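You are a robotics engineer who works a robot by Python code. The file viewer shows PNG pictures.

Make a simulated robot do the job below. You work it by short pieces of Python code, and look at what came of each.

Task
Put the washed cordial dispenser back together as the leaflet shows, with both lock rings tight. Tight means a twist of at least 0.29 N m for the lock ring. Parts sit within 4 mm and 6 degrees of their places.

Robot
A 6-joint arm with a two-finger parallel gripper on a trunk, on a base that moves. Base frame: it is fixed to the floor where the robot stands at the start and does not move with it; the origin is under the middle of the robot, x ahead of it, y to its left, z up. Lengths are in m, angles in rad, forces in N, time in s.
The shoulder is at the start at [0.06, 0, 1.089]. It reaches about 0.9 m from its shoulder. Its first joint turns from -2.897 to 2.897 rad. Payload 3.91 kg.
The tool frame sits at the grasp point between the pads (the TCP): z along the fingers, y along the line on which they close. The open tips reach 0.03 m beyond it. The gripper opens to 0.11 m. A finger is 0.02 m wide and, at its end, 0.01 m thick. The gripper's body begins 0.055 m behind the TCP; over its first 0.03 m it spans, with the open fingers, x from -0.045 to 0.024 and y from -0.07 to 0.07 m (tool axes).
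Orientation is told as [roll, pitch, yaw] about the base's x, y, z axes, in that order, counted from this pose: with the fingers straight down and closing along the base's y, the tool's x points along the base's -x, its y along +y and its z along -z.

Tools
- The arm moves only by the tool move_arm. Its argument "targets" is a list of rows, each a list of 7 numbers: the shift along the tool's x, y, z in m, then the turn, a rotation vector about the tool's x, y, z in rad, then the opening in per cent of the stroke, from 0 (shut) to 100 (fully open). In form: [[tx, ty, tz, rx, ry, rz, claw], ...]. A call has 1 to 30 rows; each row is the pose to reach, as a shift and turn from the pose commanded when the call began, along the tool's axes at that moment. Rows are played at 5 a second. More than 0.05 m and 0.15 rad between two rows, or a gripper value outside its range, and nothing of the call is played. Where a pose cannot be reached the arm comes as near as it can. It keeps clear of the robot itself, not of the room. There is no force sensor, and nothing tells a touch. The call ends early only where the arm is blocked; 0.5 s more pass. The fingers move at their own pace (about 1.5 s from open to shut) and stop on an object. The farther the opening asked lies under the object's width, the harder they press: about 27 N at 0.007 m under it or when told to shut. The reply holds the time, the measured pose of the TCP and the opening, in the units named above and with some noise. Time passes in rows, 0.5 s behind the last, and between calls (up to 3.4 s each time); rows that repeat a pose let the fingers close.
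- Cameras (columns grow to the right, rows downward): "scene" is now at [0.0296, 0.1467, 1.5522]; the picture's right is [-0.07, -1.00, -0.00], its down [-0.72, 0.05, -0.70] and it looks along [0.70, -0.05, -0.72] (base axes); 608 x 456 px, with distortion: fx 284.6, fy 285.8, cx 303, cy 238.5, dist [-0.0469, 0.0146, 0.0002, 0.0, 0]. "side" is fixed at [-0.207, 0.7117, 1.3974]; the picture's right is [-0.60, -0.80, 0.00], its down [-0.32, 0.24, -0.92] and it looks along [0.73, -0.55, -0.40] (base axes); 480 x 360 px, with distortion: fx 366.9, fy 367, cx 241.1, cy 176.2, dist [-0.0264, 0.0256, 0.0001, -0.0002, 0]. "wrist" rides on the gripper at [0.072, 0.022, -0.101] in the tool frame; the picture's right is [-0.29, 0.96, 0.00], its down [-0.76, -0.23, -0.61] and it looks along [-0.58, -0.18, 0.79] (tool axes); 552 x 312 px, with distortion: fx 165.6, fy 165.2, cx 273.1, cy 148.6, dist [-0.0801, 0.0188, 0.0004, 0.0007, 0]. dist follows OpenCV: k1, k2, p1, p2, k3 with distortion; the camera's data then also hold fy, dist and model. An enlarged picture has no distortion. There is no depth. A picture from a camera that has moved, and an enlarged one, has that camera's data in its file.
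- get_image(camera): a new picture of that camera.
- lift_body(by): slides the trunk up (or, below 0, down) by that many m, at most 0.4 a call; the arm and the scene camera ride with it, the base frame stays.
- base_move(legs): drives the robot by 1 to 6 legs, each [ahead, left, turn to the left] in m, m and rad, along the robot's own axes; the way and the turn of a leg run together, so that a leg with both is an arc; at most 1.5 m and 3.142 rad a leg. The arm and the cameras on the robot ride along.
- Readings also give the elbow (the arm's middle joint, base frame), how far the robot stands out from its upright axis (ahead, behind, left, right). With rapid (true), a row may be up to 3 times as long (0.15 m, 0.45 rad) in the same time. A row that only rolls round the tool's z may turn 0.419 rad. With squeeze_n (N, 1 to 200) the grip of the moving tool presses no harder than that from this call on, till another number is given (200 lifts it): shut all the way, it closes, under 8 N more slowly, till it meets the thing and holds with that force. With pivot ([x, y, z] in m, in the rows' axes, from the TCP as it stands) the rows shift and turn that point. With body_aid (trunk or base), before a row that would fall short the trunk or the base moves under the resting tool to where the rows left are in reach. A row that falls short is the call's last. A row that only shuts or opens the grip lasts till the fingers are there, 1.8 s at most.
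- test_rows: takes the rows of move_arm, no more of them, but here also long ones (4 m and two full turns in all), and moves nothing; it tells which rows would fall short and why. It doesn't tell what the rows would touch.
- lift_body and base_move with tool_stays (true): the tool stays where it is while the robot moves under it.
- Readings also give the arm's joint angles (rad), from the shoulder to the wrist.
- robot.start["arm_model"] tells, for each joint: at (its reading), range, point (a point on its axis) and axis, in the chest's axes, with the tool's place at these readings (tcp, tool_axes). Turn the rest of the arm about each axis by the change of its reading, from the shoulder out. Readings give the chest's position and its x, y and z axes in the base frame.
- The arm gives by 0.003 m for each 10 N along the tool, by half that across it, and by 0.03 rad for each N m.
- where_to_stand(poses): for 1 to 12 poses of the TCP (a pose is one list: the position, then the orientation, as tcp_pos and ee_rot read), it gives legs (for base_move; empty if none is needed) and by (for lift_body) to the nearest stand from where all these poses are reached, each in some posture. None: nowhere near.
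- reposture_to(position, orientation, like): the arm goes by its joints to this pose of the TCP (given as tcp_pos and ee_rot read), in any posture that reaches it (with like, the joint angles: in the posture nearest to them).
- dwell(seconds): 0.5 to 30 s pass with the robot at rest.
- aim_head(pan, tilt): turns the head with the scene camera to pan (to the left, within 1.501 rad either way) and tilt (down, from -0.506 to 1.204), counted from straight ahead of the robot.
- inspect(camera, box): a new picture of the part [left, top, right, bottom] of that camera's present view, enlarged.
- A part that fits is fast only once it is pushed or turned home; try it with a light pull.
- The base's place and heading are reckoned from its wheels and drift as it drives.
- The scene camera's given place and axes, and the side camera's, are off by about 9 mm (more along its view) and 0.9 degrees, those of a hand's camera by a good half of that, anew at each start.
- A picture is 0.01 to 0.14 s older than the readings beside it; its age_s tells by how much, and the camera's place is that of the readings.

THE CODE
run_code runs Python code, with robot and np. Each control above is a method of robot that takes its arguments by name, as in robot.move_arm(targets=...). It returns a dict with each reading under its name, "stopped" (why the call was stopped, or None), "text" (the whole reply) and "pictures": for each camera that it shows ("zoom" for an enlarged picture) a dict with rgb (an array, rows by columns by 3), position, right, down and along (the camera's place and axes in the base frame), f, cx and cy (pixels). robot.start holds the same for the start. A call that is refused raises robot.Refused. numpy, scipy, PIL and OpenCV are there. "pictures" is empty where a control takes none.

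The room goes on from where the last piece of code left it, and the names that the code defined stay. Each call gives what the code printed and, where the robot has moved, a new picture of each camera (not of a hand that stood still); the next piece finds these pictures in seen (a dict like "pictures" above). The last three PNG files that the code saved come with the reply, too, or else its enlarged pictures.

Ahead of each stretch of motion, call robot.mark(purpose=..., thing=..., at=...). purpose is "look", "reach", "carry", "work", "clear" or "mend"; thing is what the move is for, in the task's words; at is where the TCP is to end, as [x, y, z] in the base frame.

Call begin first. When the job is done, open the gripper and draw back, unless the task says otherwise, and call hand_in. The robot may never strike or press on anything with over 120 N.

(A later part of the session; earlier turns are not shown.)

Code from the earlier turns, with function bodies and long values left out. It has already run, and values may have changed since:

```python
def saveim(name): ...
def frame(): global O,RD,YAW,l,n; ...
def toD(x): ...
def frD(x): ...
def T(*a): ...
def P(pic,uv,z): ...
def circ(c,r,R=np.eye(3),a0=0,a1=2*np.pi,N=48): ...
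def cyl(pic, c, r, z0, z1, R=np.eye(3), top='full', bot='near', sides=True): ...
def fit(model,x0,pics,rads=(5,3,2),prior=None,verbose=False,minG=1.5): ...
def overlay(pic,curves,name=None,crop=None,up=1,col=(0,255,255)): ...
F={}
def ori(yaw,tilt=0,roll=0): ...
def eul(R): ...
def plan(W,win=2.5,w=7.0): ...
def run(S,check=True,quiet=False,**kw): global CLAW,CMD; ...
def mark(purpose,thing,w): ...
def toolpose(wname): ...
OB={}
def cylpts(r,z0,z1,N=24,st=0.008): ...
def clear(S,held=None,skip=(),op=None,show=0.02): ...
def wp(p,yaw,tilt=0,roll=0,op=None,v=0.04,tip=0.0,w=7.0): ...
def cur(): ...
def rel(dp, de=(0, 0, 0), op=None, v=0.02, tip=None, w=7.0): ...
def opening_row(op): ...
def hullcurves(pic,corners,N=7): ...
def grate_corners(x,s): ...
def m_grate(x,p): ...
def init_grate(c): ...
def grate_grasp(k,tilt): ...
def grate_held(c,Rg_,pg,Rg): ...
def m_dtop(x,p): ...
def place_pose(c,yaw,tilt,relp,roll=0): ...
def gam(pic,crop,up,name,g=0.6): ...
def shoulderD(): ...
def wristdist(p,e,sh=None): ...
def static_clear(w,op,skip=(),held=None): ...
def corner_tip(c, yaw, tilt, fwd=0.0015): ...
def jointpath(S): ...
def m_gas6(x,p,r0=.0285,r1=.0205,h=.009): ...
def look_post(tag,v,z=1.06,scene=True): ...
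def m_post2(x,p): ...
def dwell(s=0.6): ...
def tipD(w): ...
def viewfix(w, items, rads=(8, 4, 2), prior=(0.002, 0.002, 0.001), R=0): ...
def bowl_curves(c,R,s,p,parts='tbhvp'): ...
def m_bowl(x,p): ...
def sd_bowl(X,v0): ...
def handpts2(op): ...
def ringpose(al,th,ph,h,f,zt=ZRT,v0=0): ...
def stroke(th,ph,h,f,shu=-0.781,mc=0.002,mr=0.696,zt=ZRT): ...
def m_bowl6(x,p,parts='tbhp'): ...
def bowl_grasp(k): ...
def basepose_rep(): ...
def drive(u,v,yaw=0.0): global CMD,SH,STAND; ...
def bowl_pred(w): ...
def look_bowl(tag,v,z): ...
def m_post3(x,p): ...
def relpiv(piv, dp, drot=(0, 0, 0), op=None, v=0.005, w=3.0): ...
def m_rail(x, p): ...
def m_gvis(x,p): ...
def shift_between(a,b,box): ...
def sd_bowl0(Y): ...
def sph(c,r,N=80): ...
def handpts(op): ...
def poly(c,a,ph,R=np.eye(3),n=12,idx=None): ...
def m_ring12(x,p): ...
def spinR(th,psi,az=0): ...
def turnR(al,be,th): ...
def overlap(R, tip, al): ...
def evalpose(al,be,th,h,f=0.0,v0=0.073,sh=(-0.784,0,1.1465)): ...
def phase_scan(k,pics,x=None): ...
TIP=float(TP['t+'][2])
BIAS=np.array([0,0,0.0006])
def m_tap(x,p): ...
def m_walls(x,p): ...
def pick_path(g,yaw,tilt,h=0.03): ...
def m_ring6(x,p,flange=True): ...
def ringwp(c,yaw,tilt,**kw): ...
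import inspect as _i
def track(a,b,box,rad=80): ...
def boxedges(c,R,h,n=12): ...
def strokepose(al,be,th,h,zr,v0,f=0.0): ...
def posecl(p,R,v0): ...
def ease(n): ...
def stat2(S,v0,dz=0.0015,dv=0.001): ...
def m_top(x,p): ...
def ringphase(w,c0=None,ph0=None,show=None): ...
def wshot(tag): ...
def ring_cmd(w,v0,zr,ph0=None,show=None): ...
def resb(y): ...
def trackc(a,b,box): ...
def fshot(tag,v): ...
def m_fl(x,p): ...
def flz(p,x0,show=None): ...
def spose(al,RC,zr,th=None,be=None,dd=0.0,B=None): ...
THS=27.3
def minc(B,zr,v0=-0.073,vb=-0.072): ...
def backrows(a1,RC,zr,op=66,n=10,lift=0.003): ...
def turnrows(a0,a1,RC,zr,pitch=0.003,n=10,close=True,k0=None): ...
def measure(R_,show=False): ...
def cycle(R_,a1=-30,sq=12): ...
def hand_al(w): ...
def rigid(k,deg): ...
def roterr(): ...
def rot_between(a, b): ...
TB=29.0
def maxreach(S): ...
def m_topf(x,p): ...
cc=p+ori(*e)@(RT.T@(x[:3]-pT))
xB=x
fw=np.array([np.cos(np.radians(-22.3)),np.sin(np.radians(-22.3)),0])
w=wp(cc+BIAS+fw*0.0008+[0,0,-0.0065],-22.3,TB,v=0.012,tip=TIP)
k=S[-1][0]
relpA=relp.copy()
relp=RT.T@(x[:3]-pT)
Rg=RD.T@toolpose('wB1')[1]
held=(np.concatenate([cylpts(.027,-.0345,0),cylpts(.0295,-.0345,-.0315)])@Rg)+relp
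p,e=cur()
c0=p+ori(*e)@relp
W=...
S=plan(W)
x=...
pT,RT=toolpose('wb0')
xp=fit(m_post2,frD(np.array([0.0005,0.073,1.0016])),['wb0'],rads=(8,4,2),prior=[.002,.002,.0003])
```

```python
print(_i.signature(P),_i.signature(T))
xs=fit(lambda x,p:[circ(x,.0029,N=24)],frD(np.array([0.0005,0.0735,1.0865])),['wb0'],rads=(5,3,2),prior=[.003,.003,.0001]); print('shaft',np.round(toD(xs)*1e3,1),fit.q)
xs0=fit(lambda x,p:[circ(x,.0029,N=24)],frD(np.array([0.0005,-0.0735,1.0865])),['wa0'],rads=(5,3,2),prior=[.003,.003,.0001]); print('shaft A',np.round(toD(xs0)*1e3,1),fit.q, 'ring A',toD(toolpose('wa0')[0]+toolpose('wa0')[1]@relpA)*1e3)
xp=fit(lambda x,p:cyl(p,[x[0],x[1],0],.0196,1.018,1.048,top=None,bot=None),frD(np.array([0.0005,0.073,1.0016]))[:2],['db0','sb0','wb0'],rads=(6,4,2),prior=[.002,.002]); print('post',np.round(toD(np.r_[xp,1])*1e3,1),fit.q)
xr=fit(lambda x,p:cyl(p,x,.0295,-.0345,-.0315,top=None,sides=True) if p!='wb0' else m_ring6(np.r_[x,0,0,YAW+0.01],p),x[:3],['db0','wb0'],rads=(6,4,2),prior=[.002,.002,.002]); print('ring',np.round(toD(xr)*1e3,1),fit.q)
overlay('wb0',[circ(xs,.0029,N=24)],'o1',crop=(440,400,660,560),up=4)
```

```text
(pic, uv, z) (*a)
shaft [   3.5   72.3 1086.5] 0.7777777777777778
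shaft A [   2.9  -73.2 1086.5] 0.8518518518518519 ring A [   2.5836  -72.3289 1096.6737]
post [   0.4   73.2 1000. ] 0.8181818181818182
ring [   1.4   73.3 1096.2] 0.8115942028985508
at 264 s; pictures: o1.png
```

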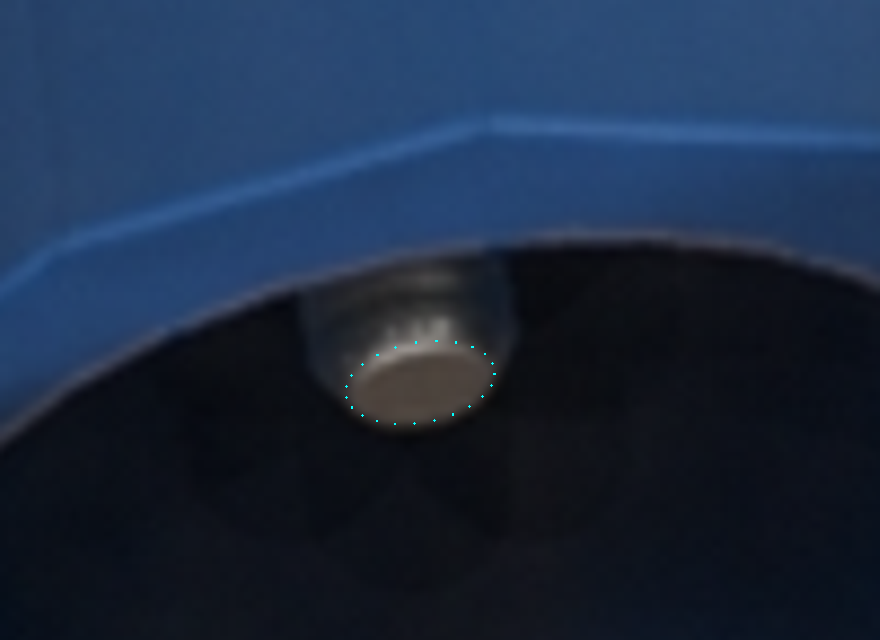

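```python
print(toD(F['tL'][1][:3])*1e3)
S=plan([rel([-0.5,-0.6,-4],v=0.004),rel([-0.5,-0.6,-33],v=0.007),rel([-0.5,-0.6,-41],v=0.003)]); clear(S,skip=('posts',),op=0.052)
run(S); look_post('b1',0.073,1.06); c,ph=ring_cmd('wb1',0.073,1.057,0); fshot('fb1',0.073)
saveim('wb1'); saveim('db1'); saveim('fb1')
```

```text
[-125.2605   72.9621 1057.729 ]
rows 11 near: {'body-setL': (np.float64(5.2), 7)}
t 266.5 stop None tipD [   0.4   73.1 1050.9] eul [ 0.01 29.32  0.12] cam-cmd [-0.   1.3  2.8] read-cmd [-0.   0.6  3. ] deg [ 0.11 -0.32  0.07] open 0.0517 q [-0.105, 1.265, 0.0, 0.307, -0.056, 1.059, 0.119] trunk 0.003
wb1 ring top [  -0.3   73.2 1057. ] phase 0.9 q 0.84
   ring in commanded coordinates [  -0.3   71.9 1054.1]
at 267 s; pictures: scene, wrist, side, wb1.png, db1.png, fb1.png
```

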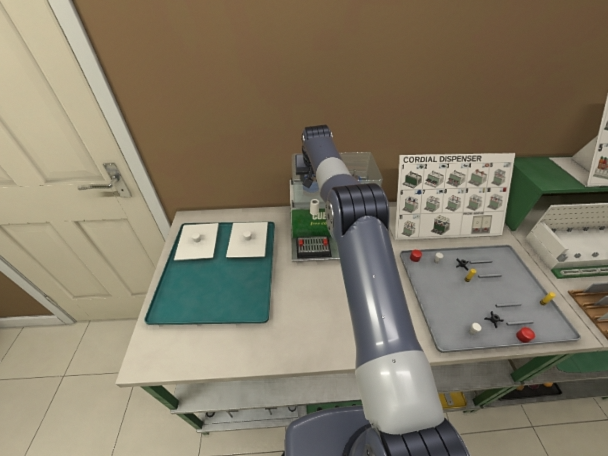

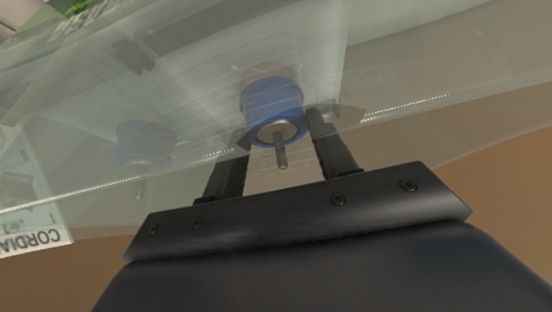

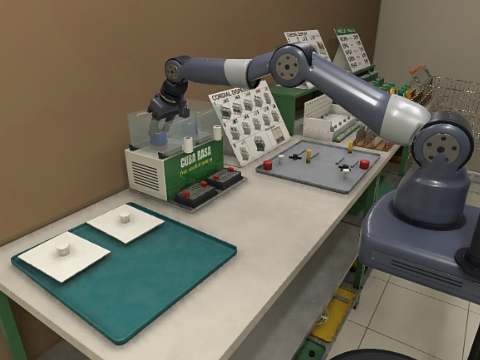

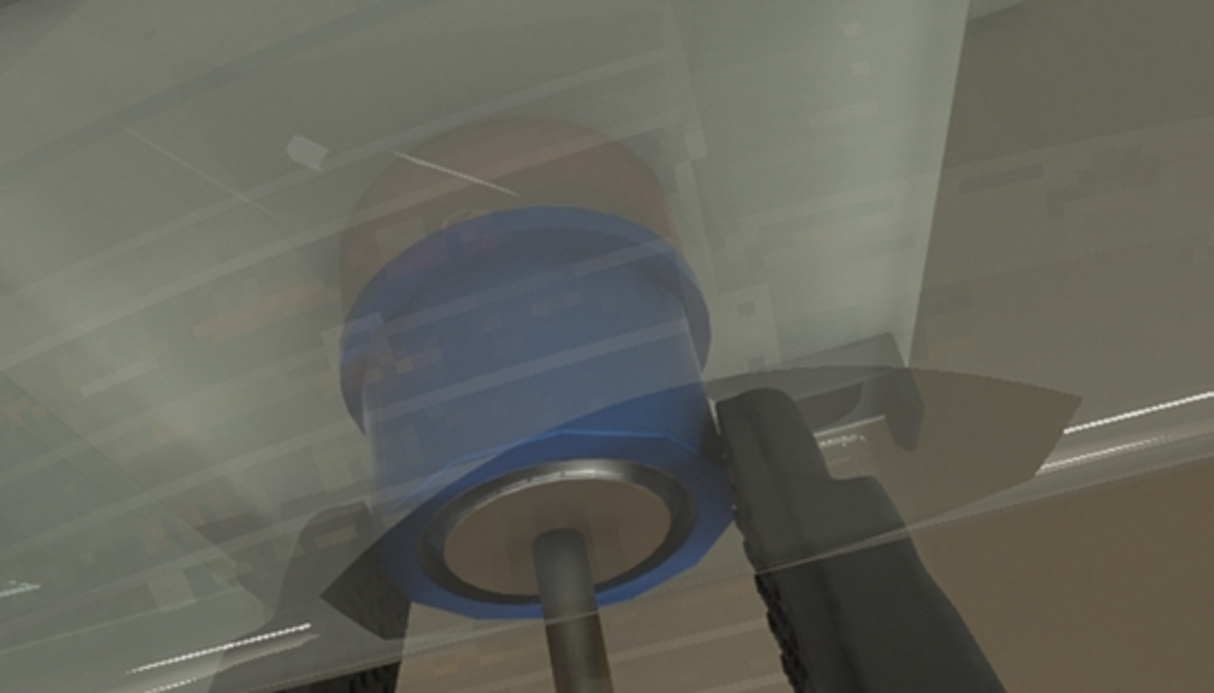

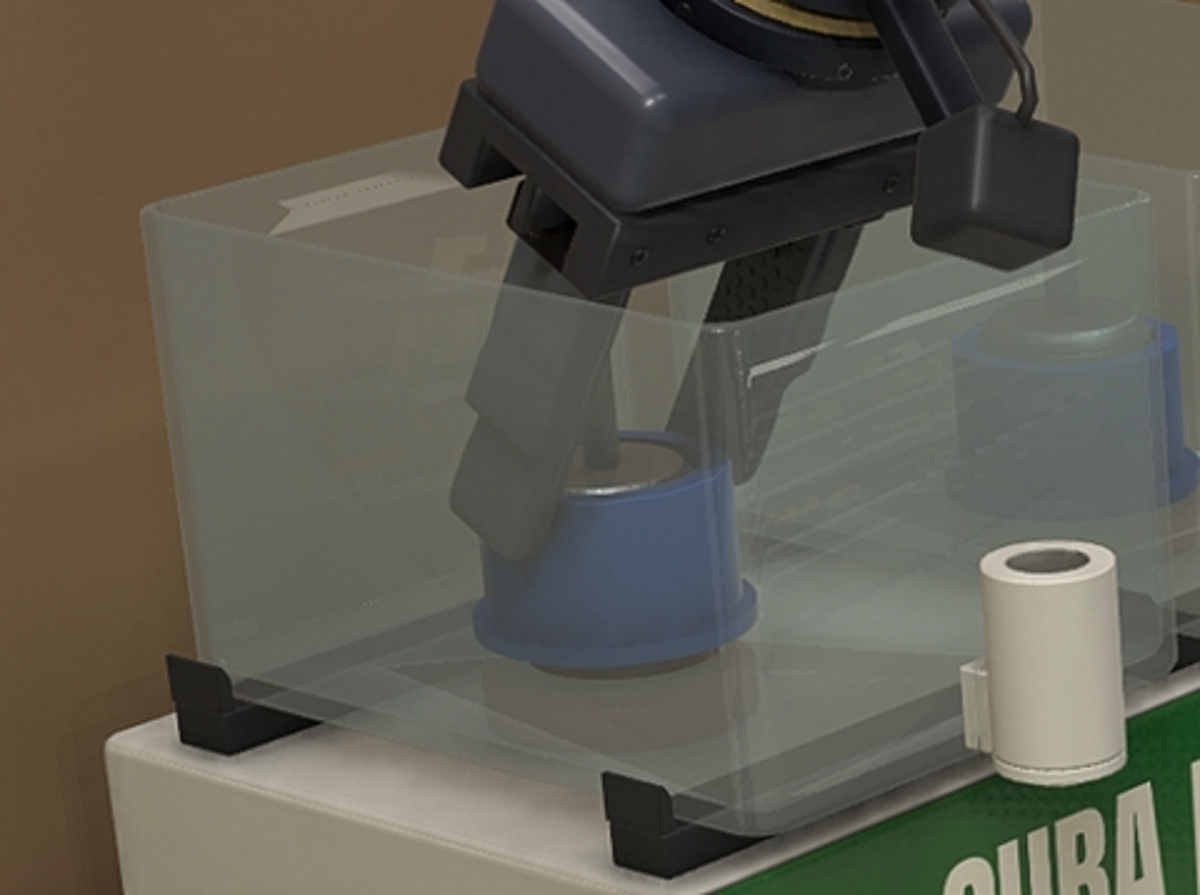

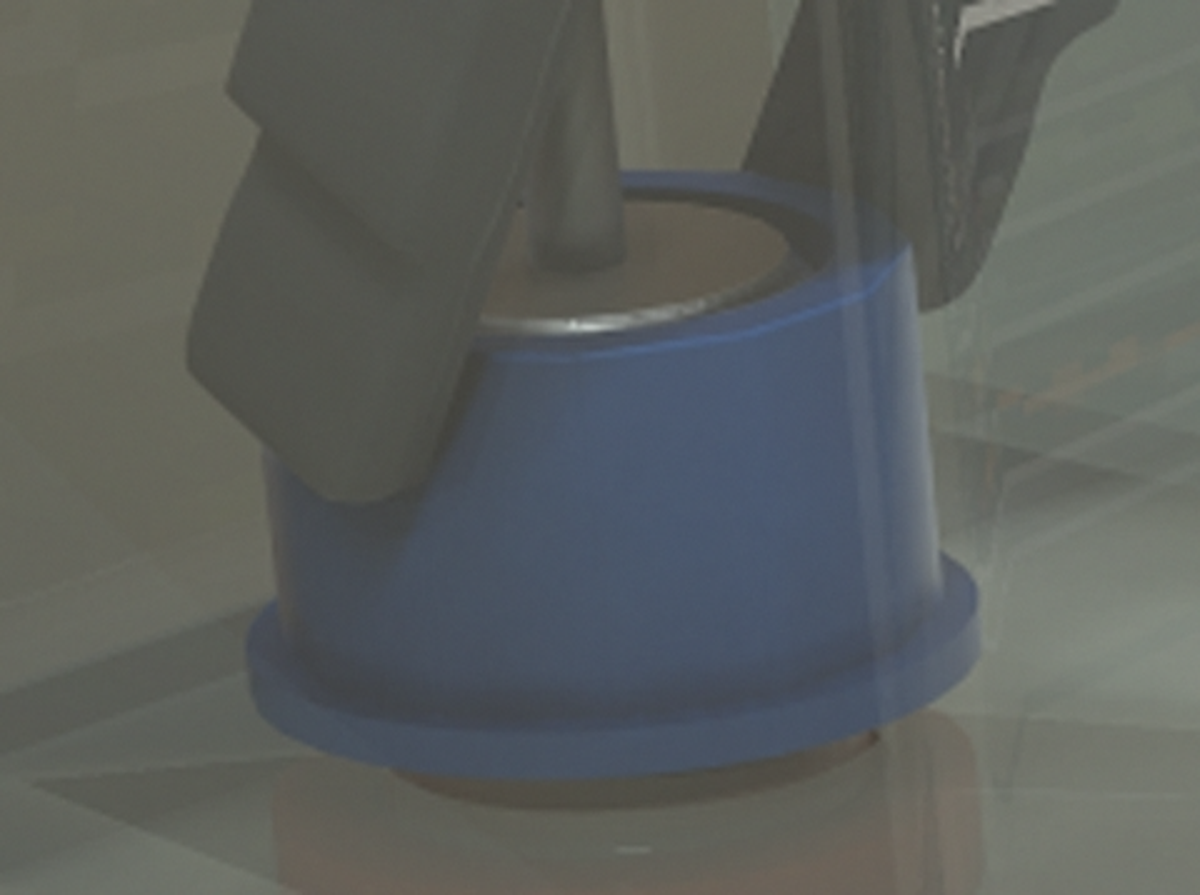

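```python
BCO=(0.0,-4.5,9)
xf=fit(lambda x,p:cyl(p,x,.0295,-.0345,-.0315,top=None,sides=True),frD(np.array([0,0.073,1.0567])),['fb1'],rads=(14,8,4),prior=[.0003,.0003,.001],minG=0.5); xf=flz('fb1',xf); print(toD(xf)*1e3,fit.q)
LS=dict(v=0.073,vb=0.073,RC=np.array([-0.0010,0.0722]),z0=1.0562,desc=0.0,xf=xf,ph=0.9,n=1,tag='b',tapbox=[965,530,1130,620],last='db1',exp=0.00025)
p,e=cur(); k0=np.concatenate([p,e]); d0=k0-spose(0,LS['RC'],LS['z0']); S=[]
for x in ease(6): S.append((spose(-30*x,LS['RC'],LS['z0']-0.00025*x-0.0005*x)+d0*(1-x),0.))
print([round(posecl(k[:3]+[0,0.0008,0.0003],ori(*k[3:]),0.073)[0]*1e3,1) for k,cl in S]); stat2(S,0.073,0.0003,0.0008)
mark('work','lock ring',dict(p=S[-1][0][:3]))
run(S); backrows.al=-30; dz,c,ph,tap=measure(LS); LS['ph']=ph
saveim('wb2'); saveim('db2')
```

```text
[   0.0756   73.3892 1055.8619] 0.9682539682539683
[np.float64(5.4), np.float64(3.8), np.float64(4.7), np.float64(5.8), np.float64(5.8), np.float64(6.4)]
rows 6 body 3.8 cam 17.4 reach 0.6909
t 268.1 stop None tipD [   0.2   72.6 1047.6] eul [-34.99  24.27  12.78] cam-cmd [0.5 0.7 0.3] read-cmd [0.9 0.5 0.4] deg [-0.95  0.14  0.26] open 0.0539 q [-0.12, 1.316, 0.0, 0.202, -0.11, 1.155, 0.705] trunk 0.003
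wb2 ring top [  -0.9   73.2 1057.4] phase -0.8 q 0.90
   ring in commanded coordinates [  -1.4   72.7 1057.1]
   sank 0.26 total 0.26 | zr_cmd planned 1055.9 | tap px [ 0.1 -0. ]
at 268 s; pictures: scene, wrist, side, wb2.png, db2.png
```

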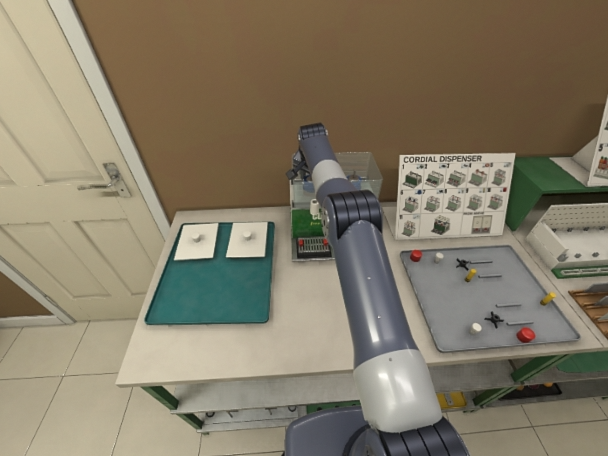

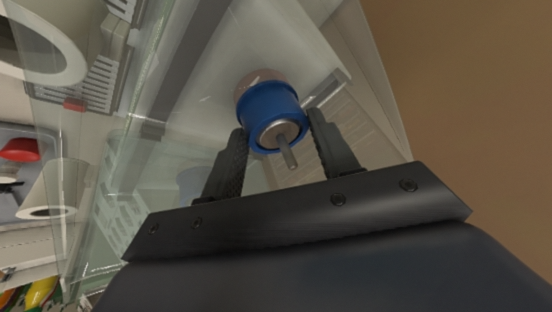

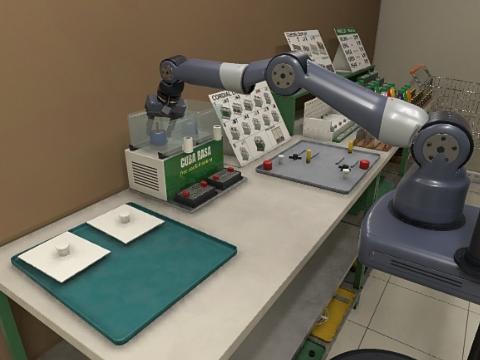

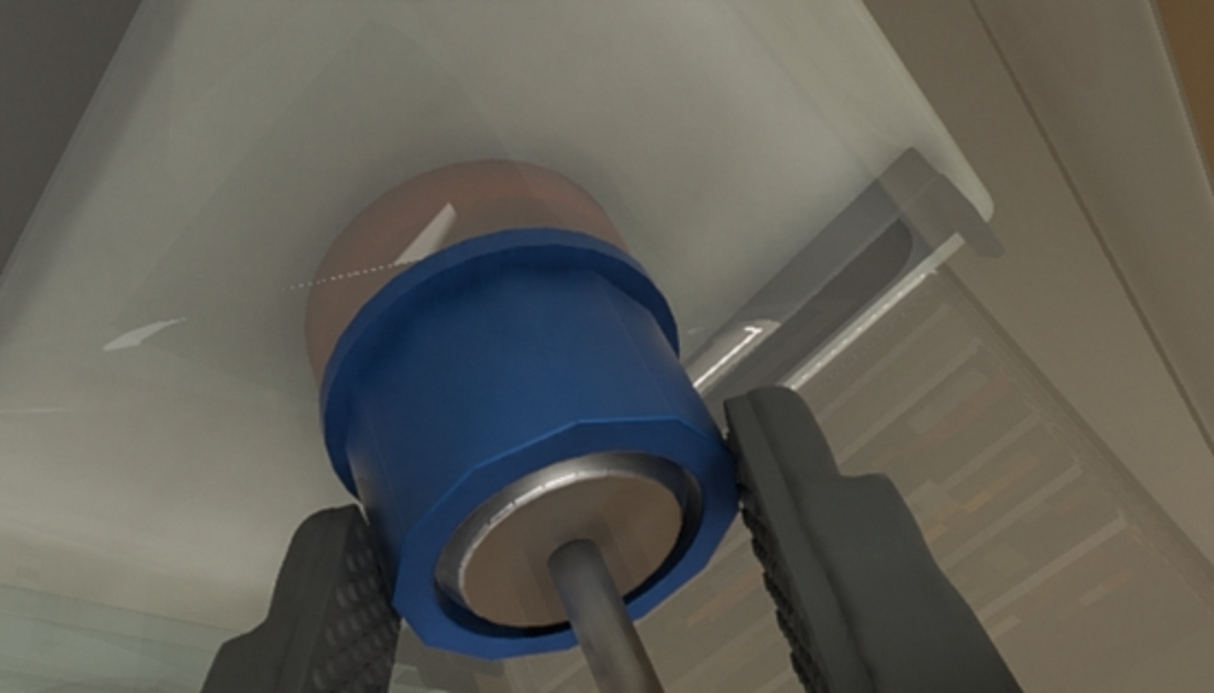

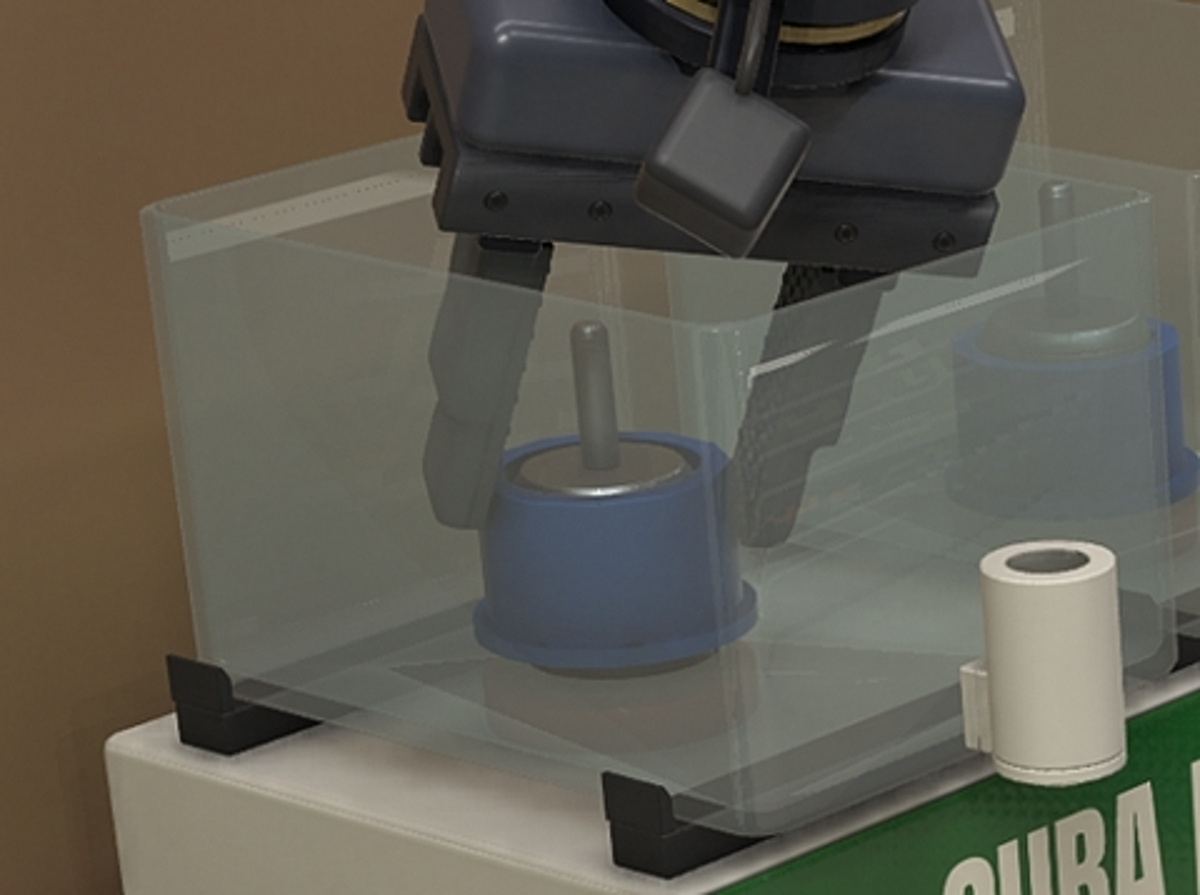

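```python
LS['z0']=1.0566; LS['RC']=np.array([-0.0014,0.0722])
for i in range(6):
    if not cycle(LS): print('stop'); break
saveim('f'+LS['last'][1:])
```

```text
rows 21 body 5.6 cam 17.9 reach 0.6907
t 274.6 stop None tipD [   0.    73.2 1048. ] eul [-35.77  23.92  13.4 ] cam-cmd [0.7 1.2 0.4] read-cmd [-0.2  0.6  0.8] deg [-0.29  0.1  -0.26] open 0.0538 q [-0.119, 1.311, 0.0, 0.211, -0.105, 1.154, 0.714] trunk 0.003
wb3 ring top [   0.3   73.2 1056.3] phase -0.5 q 0.95
   ring in commanded coordinates [  -0.4   72.2 1056. ]
   sank 0.49 total 0.75 | zr_cmd planned 1055.9 | tap px [ 0. -0.]
rows 21 body 5.2 cam 17.4 reach 0.6907
t 280.8 stop None tipD [  -0.4   72.2 1049.1] eul [-35.41  23.92  13.25] cam-cmd [0.2 0.2 2. ] read-cmd [-0.7  1.3  2.3] deg [-0.39  0.18  0.04] open 0.0531 q [-0.119, 1.318, 0.0, 0.195, -0.105, 1.164, 0.707] trunk 0.003
wb4 ring top [  -0.2   72.4 1055.6] phase 1.2 q 0.92
   ring in commanded coordinates [  -0.3   72.3 1053.6]
   sank 0.50 total 1.24 | zr_cmd planned 1055.4 | tap px [-0.2  0. ]
rows 21 body 4.8 cam 17.0 reach 0.6906
t 287.0 stop None tipD [  -0.7   72.8 1047.9] eul [-35.81  23.91  13.64] cam-cmd [-0.1  0.7  1.3] read-cmd [-0.1 -0.2  1.6] deg [-0.1  -0.02 -0.21] open 0.0541 q [-0.119, 1.312, 0.0, 0.209, -0.103, 1.152, 0.71] trunk 0.003
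wb5 ring top [  -0.8   73.1 1055.8] phase -0.1 q 0.88
   ring in commanded coordinates [  -0.6   72.5 1054.5]
   sank 0.50 total 1.74 | zr_cmd planned 1054.9 | tap px [-0. -0.]
rows 21 body 4.5 cam 16.5 reach 0.6905
t 293.5 stop None tipD [  -0.2   71.7 1049.3] eul [-35.79  23.9   13.27] cam-cmd [ 0.5 -0.3  3.1] read-cmd [ 0.3 -0.4  2. ] deg [-0.37  0.19 -0.34] open 0.054 q [-0.119, 1.316, 0.0, 0.202, -0.106, 1.157, 0.712] trunk 0.003
wb6 ring top [  -0.5   72.2 1056.6] phase -0.0 q 0.85
   ring in commanded coordinates [  -0.9   72.6 1053.5]
   sank 0.53 total 2.28 | zr_cmd planned 1054.3 | tap px [-0.  -0.1]
rows 21 body 4.2 cam 16.0 reach 0.6904
t 299.8 stop None tipD [   0.1   71.4 1046.9] eul [-35.56  24.02  13.15] cam-cmd [ 0.7 -0.5  1.3] read-cmd [ 0.4 -0.1  1. ] deg [-0.53  0.15 -0.16] open 0.054 q [-0.12, 1.319, 0.0, 0.197, -0.11, 1.159, 0.71] trunk 0.003
wb7 ring top [  -0.6   72.  1054.9] phase -0.1 q 0.85
   ring in commanded coordinates [  -1.3   72.7 1053.6]
   sank 0.49 total 2.76 | zr_cmd planned 1053.8 | tap px [-0. -0.]
rows 21 body 4.0 cam 15.5 reach 0.6903
t 306.1 stop None tipD [   1.1   73.2 1045.9] eul [-35.47  23.65  13.06] cam-cmd [1.9 1.1 0.9] read-cmd [ 0.4  0.8 -0.1] deg [-0.38  0.5  -0.1 ] open 0.0541 q [-0.119, 1.325, 0.0, 0.19, -0.106, 1.168, 0.709] trunk 0.003
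wb8 ring top [   1.    73.4 1054.1] phase 0.2 q 0.85
   ring in commanded coordinates [  -0.8   72.4 1053.3]
   sank 0.47 total 3.24 | zr_cmd planned 1053.4 | tap px [-0.  0.]
at 306 s; pictures: scene, wrist, side, fb8.png
```

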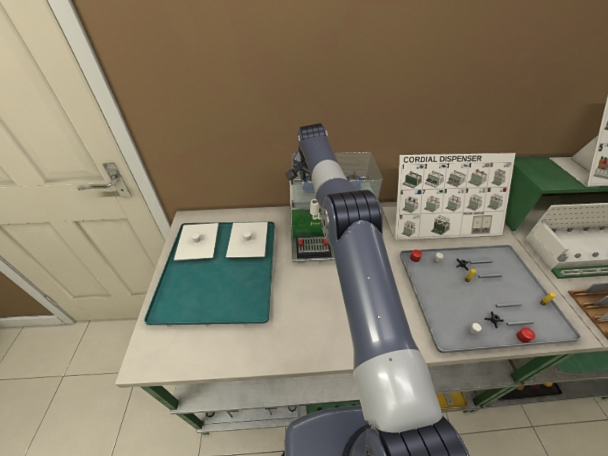

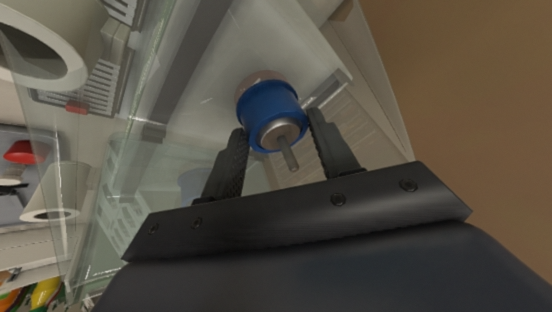

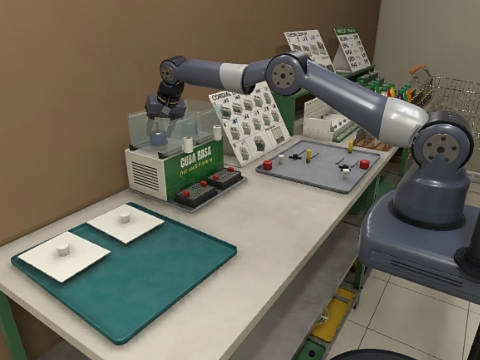

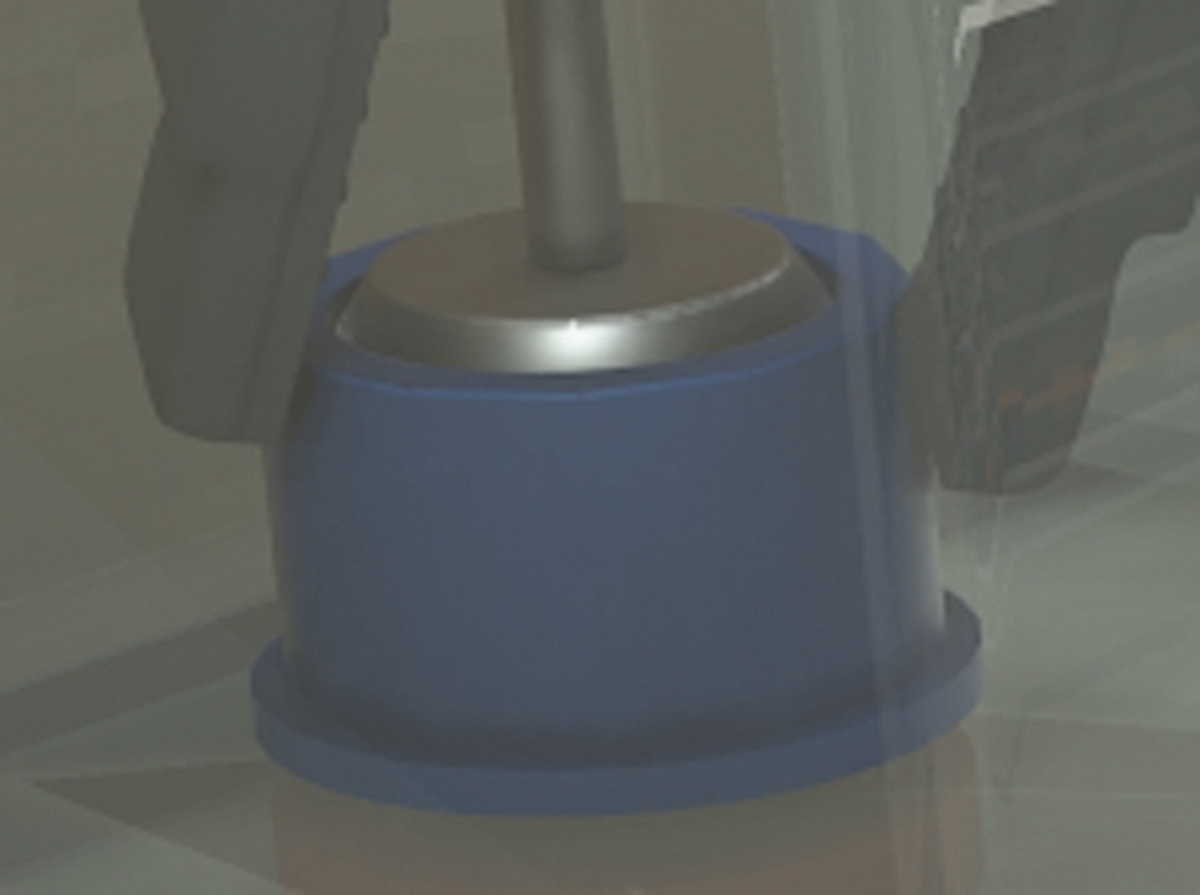

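```python
LS['RC']=np.array([-0.0012,0.0723]); LS['z0']=1.0564
for i in range(5):
    if not cycle(LS): print('stop'); break
saveim('f'+LS['last'][1:]); saveim('w'+LS['last'][1:])
```

```text
rows 21 body 3.7 cam 14.8 reach 0.6904
t 312.4 stop None tipD [   1.    68.  1052.8] eul [-36.21  24.08  13.77] cam-cmd [ 1.4 -4.2  8.3] read-cmd [-0.6 -4.8  9.3] deg [-0.11 -0.22 -0.56] open 0.0457 q [-0.113, 1.314, 0.0, 0.197, -0.103, 1.159, 0.71] trunk 0.003
wb9 ring top [   0.8   73.5 1053.5] phase 8.2 q 0.84
   ring in commanded coordinates [  -0.7   77.8 1045.2]
   sank 0.43 total 3.67 | zr_cmd planned 1052.7 | tap px [0. 0.]
stop
at 313 s; pictures: scene, wrist, side, fb9.png, wb9.png
```

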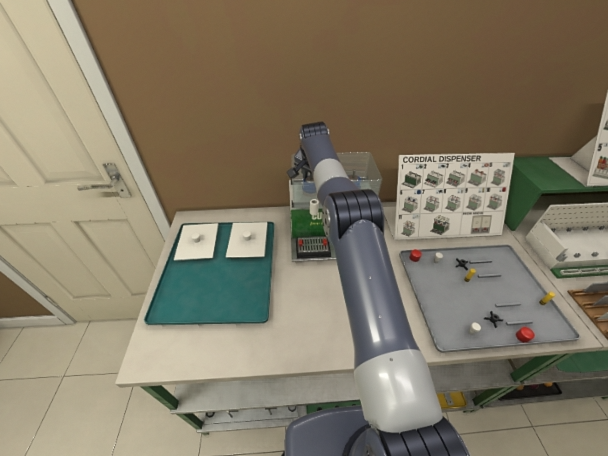

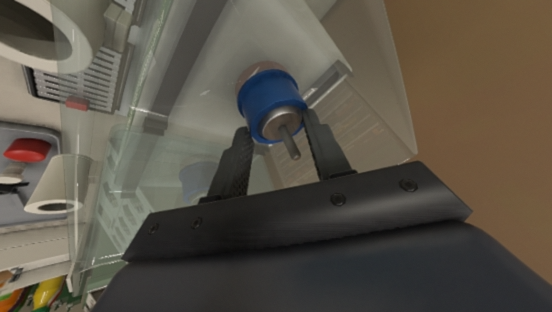

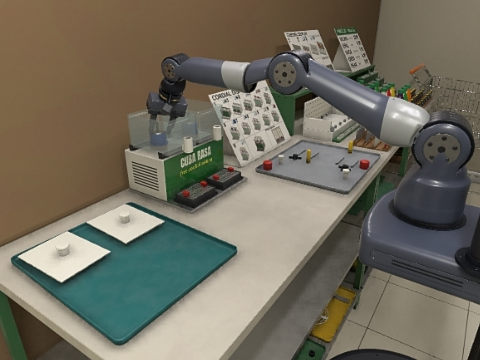

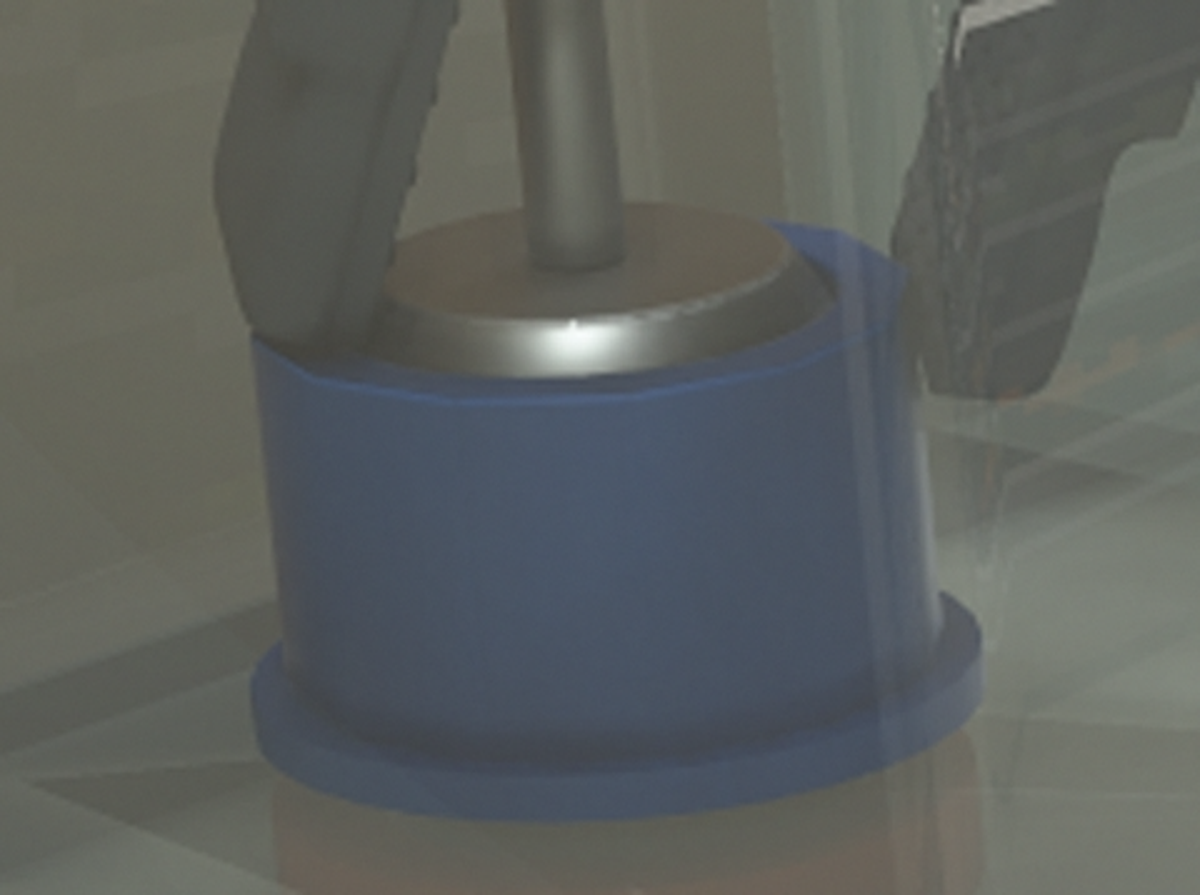

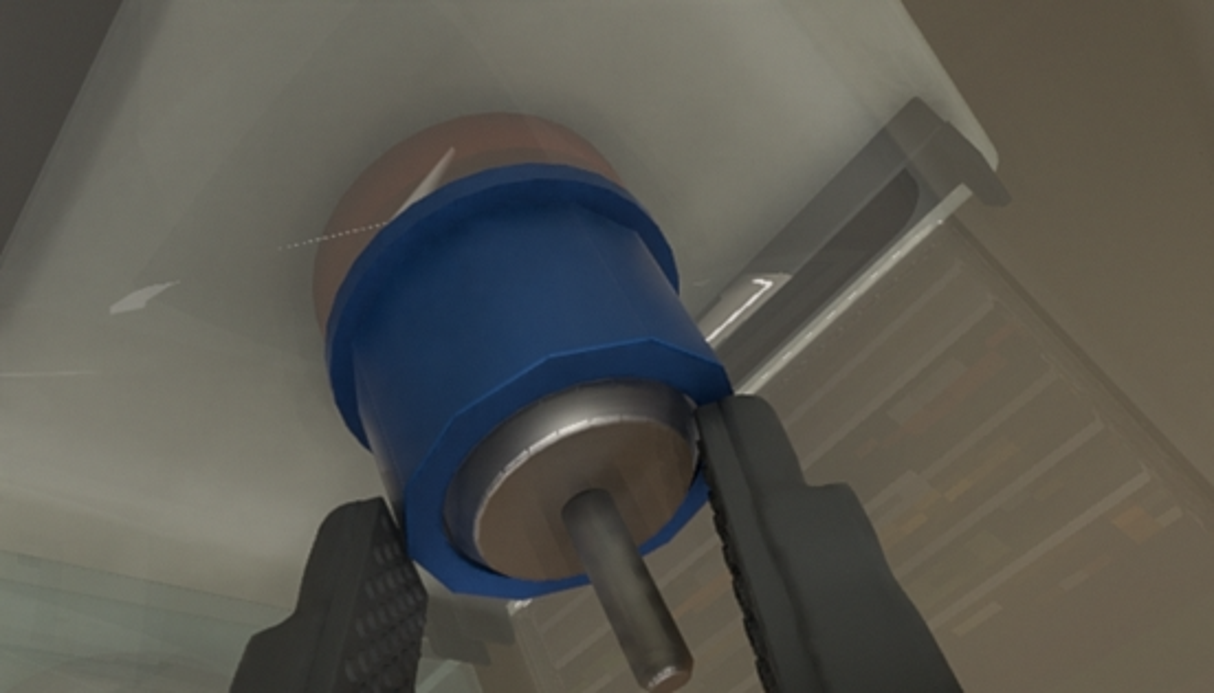

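```python
def spose(al,RC,zr,th=None,be=None,dd=0.0,B=None):
    B=BCO if B is None else B; x=al/30; th=THS if th is None else th; s=np.clip(-al/20,0,1); s=s*s*(3-2*s)
    be=(B[0]+B[1]*x+B[2]*x**3 if be is None else be); R=turnR(al,be,th); d=0.0042+0.004*x**2+dd+0.0011*s
    t=np.array([RC[0]+0.0008,RC[1]-0.0004*s,zr-d]); return np.concatenate([t-R[:,2]*TIP,eul(R)])
R_=LS; zr=R_['z0']-R_['desc']; p,e=cur(); k0=np.concatenate([p,e]); up=np.array([0,0,0.006,0,0,0])
B=[(k0+up*0.7,60.),(k0+up,60.),(k0+up,60.)]
for x in ease(7):
    k=spose(-30+38*x,R_['RC'],zr); k[2]+=0.007*(1-x**2); B.append((k,60.))
Tn=turnrows(8,-30,R_['RC'],zr,n=7,k0=B[-1][0]); stat2(B+Tn,0.073,0.0005,0.0007)
mark('mend','lock ring',dict(p=B[-1][0][:3])); run(B,quiet=True)
mark('work','lock ring',dict(p=Tn[-1][0][:3])); run(Tn,squeeze_n=9); backrows.al=-30; R_['exp']=0.003*38/360
dz,c,ph,tap=measure(R_); R_['ph']=ph
if abs(ph)<4 and dz>0.00025:
    for i in range(3):
        if not cycle(LS,sq=9): print('stop'); break
saveim('f'+LS['last'][1:]); saveim('w'+LS['last'][1:])
```

```text
rows 18 body 3.1 cam 13.7 reach 0.6913
t 318.1 stop None tipD [   2.3   73.3 1043.8] eul [-35.84  24.1   13.39] cam-cmd [2.7 1.7 0.7] read-cmd [0.3 1.5 2.2] deg [-0.4  -0.04 -0.34] open 0.0542 q [-0.12, 1.319, 0.0, 0.204, -0.11, 1.15, 0.717] trunk 0.003
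wb10 ring top [   1.3   74.  1052.8] phase -0.5 q 0.85
   ring in commanded coordinates [  -1.4   72.5 1052.1]
   sank 0.33 total 4.00 | zr_cmd planned 1052.4 | tap px [0. 0.]
rows 21 body 3.1 cam 13.1 reach 0.6903
t 324.8 stop None tipD [   1.2   71.4 1046.6] eul [-35.87  24.27  13.64] cam-cmd [ 1.5 -0.3  3.9] read-cmd [0.3 0.3 4.6] deg [-0.31 -0.31 -0.27] open 0.0539 q [-0.119, 1.314, 0.0, 0.215, -0.106, 1.141, 0.714] trunk 0.003
wb11 ring top [   0.3   72.3 1053.5] phase -0.0 q 0.87
   ring in commanded coordinates [  -1.3   72.8 1049.5]
   sank 0.50 total 4.50 | zr_cmd planned 1051.9 | tap px [-0. -0.]
rows 21 body 3.0 cam 12.6 reach 0.6902
t 331.1 stop None tipD [  -0.5   71.6 1044.7] eul [-35.74  24.09  13.6 ] cam-cmd [-0.2 -0.1  2.6] read-cmd [-1.3  0.8  3.2] deg [-0.23 -0.14 -0.15] open 0.054 q [-0.119, 1.311, 0.0, 0.225, -0.105, 1.134, 0.71] trunk 0.003
wb12 ring top [  -0.8   72.  1052.6] phase 0.2 q 0.88
   ring in commanded coordinates [  -0.6   72.3 1050. ]
   sank 0.50 total 4.99 | zr_cmd planned 1051.4 | tap px [ 0. -0.]
rows 21 body 2.6 cam 12.1 reach 0.6901
t 337.6 stop None tipD [   0.7   73.  1044.9] eul [-35.99  23.75  13.38] cam-cmd [1.2 1.3 3.3] read-cmd [-0.8  0.7  3.3] deg [-0.2   0.25 -0.49] open 0.054 q [-0.119, 1.326, 0.0, 0.192, -0.103, 1.159, 0.716] trunk 0.003
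wb13 ring top [   0.1   73.6 1052.8] phase -0.1 q 0.89
   ring in commanded coordinates [  -1.1   72.5 1049.6]
   sank 0.50 total 5.49 | zr_cmd planned 1050.9 | tap px [-0. -0.]
at 338 s; pictures: scene, wrist, side, fb13.png, wb13.png
```

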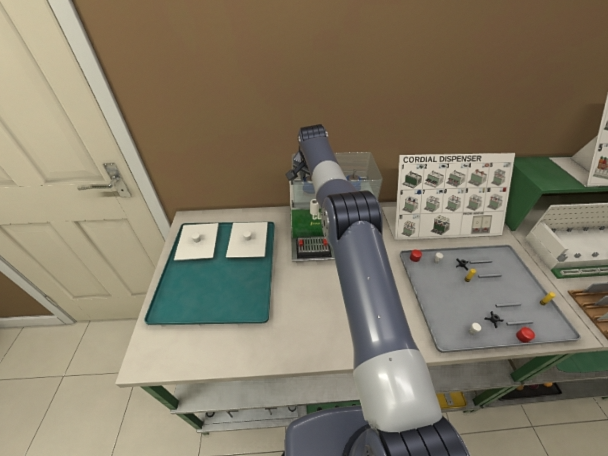

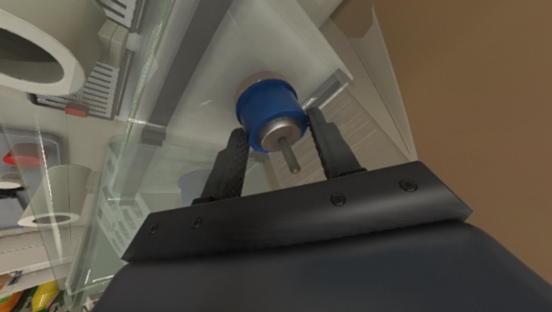

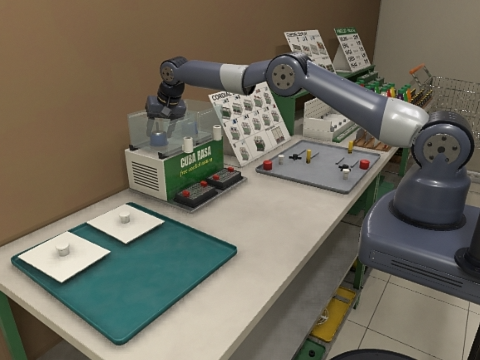

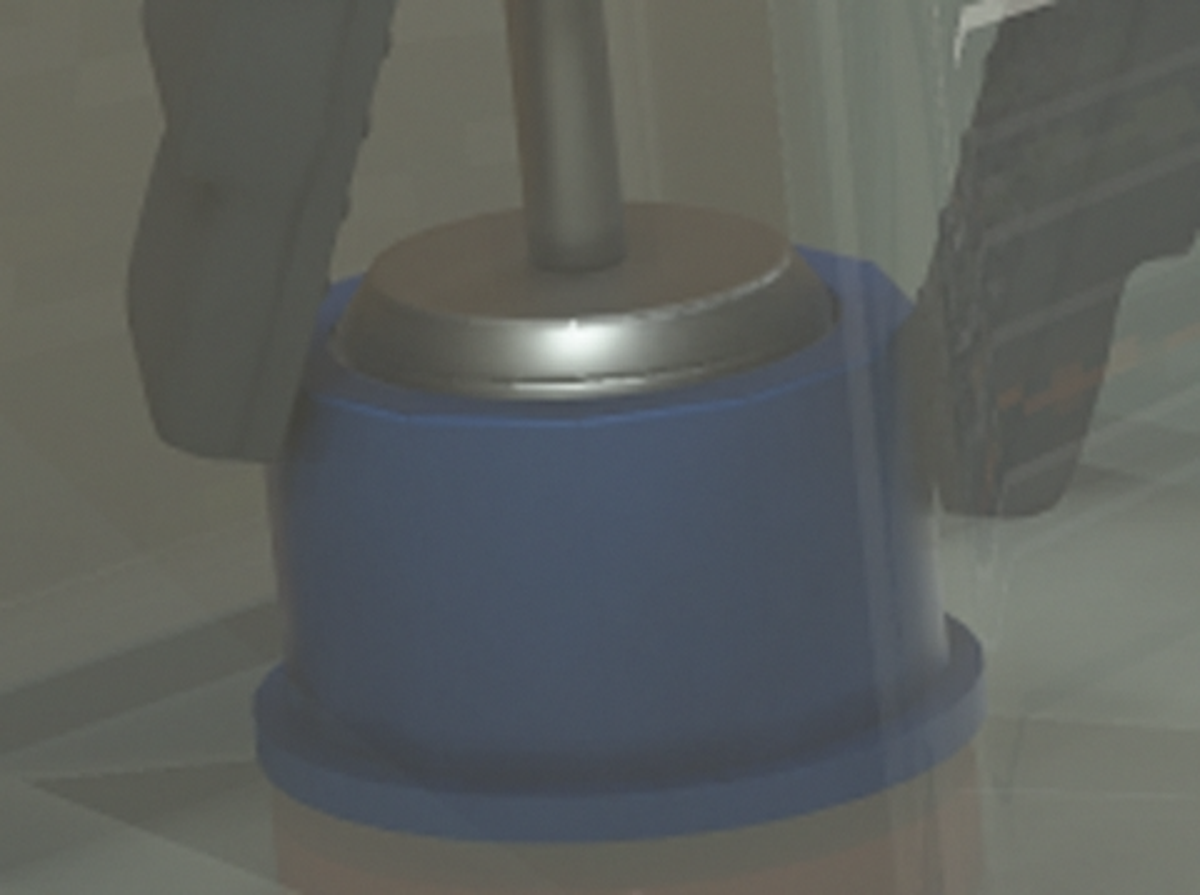

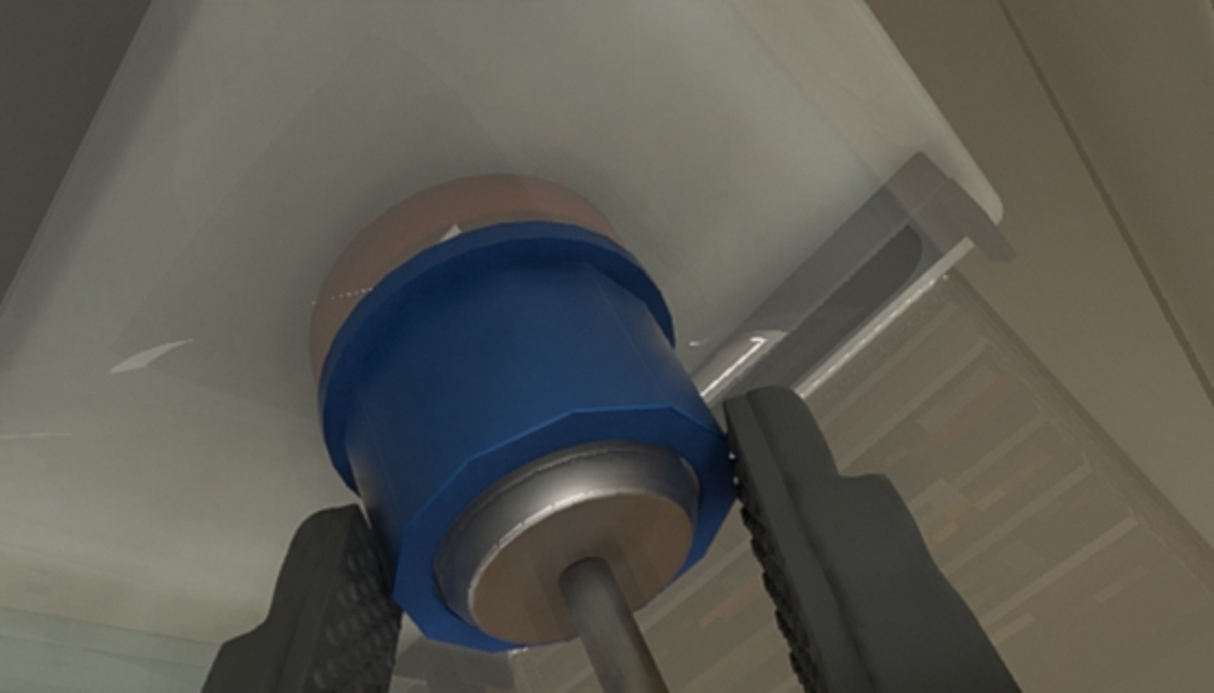

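```python
LS['z0']=1.0560
cycle(LS,a1=-29,sq=9)
for al in (30,25,20,17,15,12,10):
    print(al,[(be,round(posecl(k[:3]+[0,0.0007,0.0005],ori(*k[3:]),0.073)[0]*1e3,1)) for be in (-6,-4,-3,-2,-1,0,1,2,4) for k in [spose(al,LS['RC'],1.0505,be=be,dd=0.001)]])
saveim('w'+LS['last'][1:])
```

```text
rows 21 body 2.1 cam 11.9 reach 0.6900
t 343.9 stop None tipD [  -0.3   73.  1043. ] eul [-34.21  24.21  13.31] cam-cmd [0.  1.2 2. ] read-cmd [0.5 1.5 2. ] deg [-0.38 -0.11  0.27] open 0.0539 q [-0.115, 1.311, 0.0, 0.229, -0.094, 1.133, 0.682] trunk 0.003
wb14 ring top [  -1.    73.6 1051.5] phase 1.4 q 0.83
   ring in commanded coordinates [  -1.    72.4 1049.4]
   sank 0.48 total 5.97 | zr_cmd planned 1050.0 | tap px [-0.  0.]
30 [(-6, np.float64(-1.4)), (-4, np.float64(-0.5)), (-3, np.float64(0.1)), (-2, np.float64(0.8)), (-1, np.float64(1.5)), (0, np.float64(2.2)), (1, np.float64(2.9)), (2, np.float64(3.5)), (4, np.float64(2.9))]
25 [(-6, np.float64(-1.5)), (-4, np.float64(-1.1)), (-3, np.float64(-0.5)), (-2, np.float64(0.2)), (-1, np.float64(0.9)), (0, np.float64(1.5)), (1, np.float64(2.2)), (2, np.float64(2.7)), (4, np.float64(1.4))]
20 [(-6, np.float64(-1.1)), (-4, np.float64(0.2)), (-3, np.float64(0.8)), (-2, np.float64(1.5)), (-1, np.float64(2.3)), (0, np.float64(2.5)), (1, np.float64(1.8)), (2, np.float64(1.1)), (4, np.float64(0.0))]
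17 [(-6, np.float64(-0.4)), (-4, np.float64(1.0)), (-3, np.float64(1.8)), (-2, np.float64(2.7)), (-1, np.float64(2.7)), (0, np.float64(1.8)), (1, np.float64(1.0)), (2, np.float64(0.2)), (4, np.float64(-1.1))]
15 [(-6, np.float64(0.1)), (-4, np.float64(1.7)), (-3, np.float64(2.6)), (-2, np.float64(3.3)), (-1, np.float64(2.5)), (0, np.float64(1.8)), (1, np.float64(1.1)), (2, np.float64(0.4)), (4, np.float64(-0.8))]
12 [(-6, np.float64(1.1)), (-4, np.float64(2.7)), (-3, np.float64(3.5)), (-2, np.float64(3.5)), (-1, np.float64(2.9)), (0, np.float64(2.2)), (1, np.float64(1.6)), (2, np.float64(0.9)), (4, np.float64(-0.3))]
10 [(-6, np.float64(1.5)), (-4, np.float64(3.1)), (-3, np.float64(4.0)), (-2, np.float64(4.0)), (-1, np.float64(3.3)), (0, np.float64(2.7)), (1, np.float64(2.1)), (2, np.float64(1.4)), (4, np.float64(0.1))]
at 344 s; pictures: scene, wrist, side, wb14.png
```

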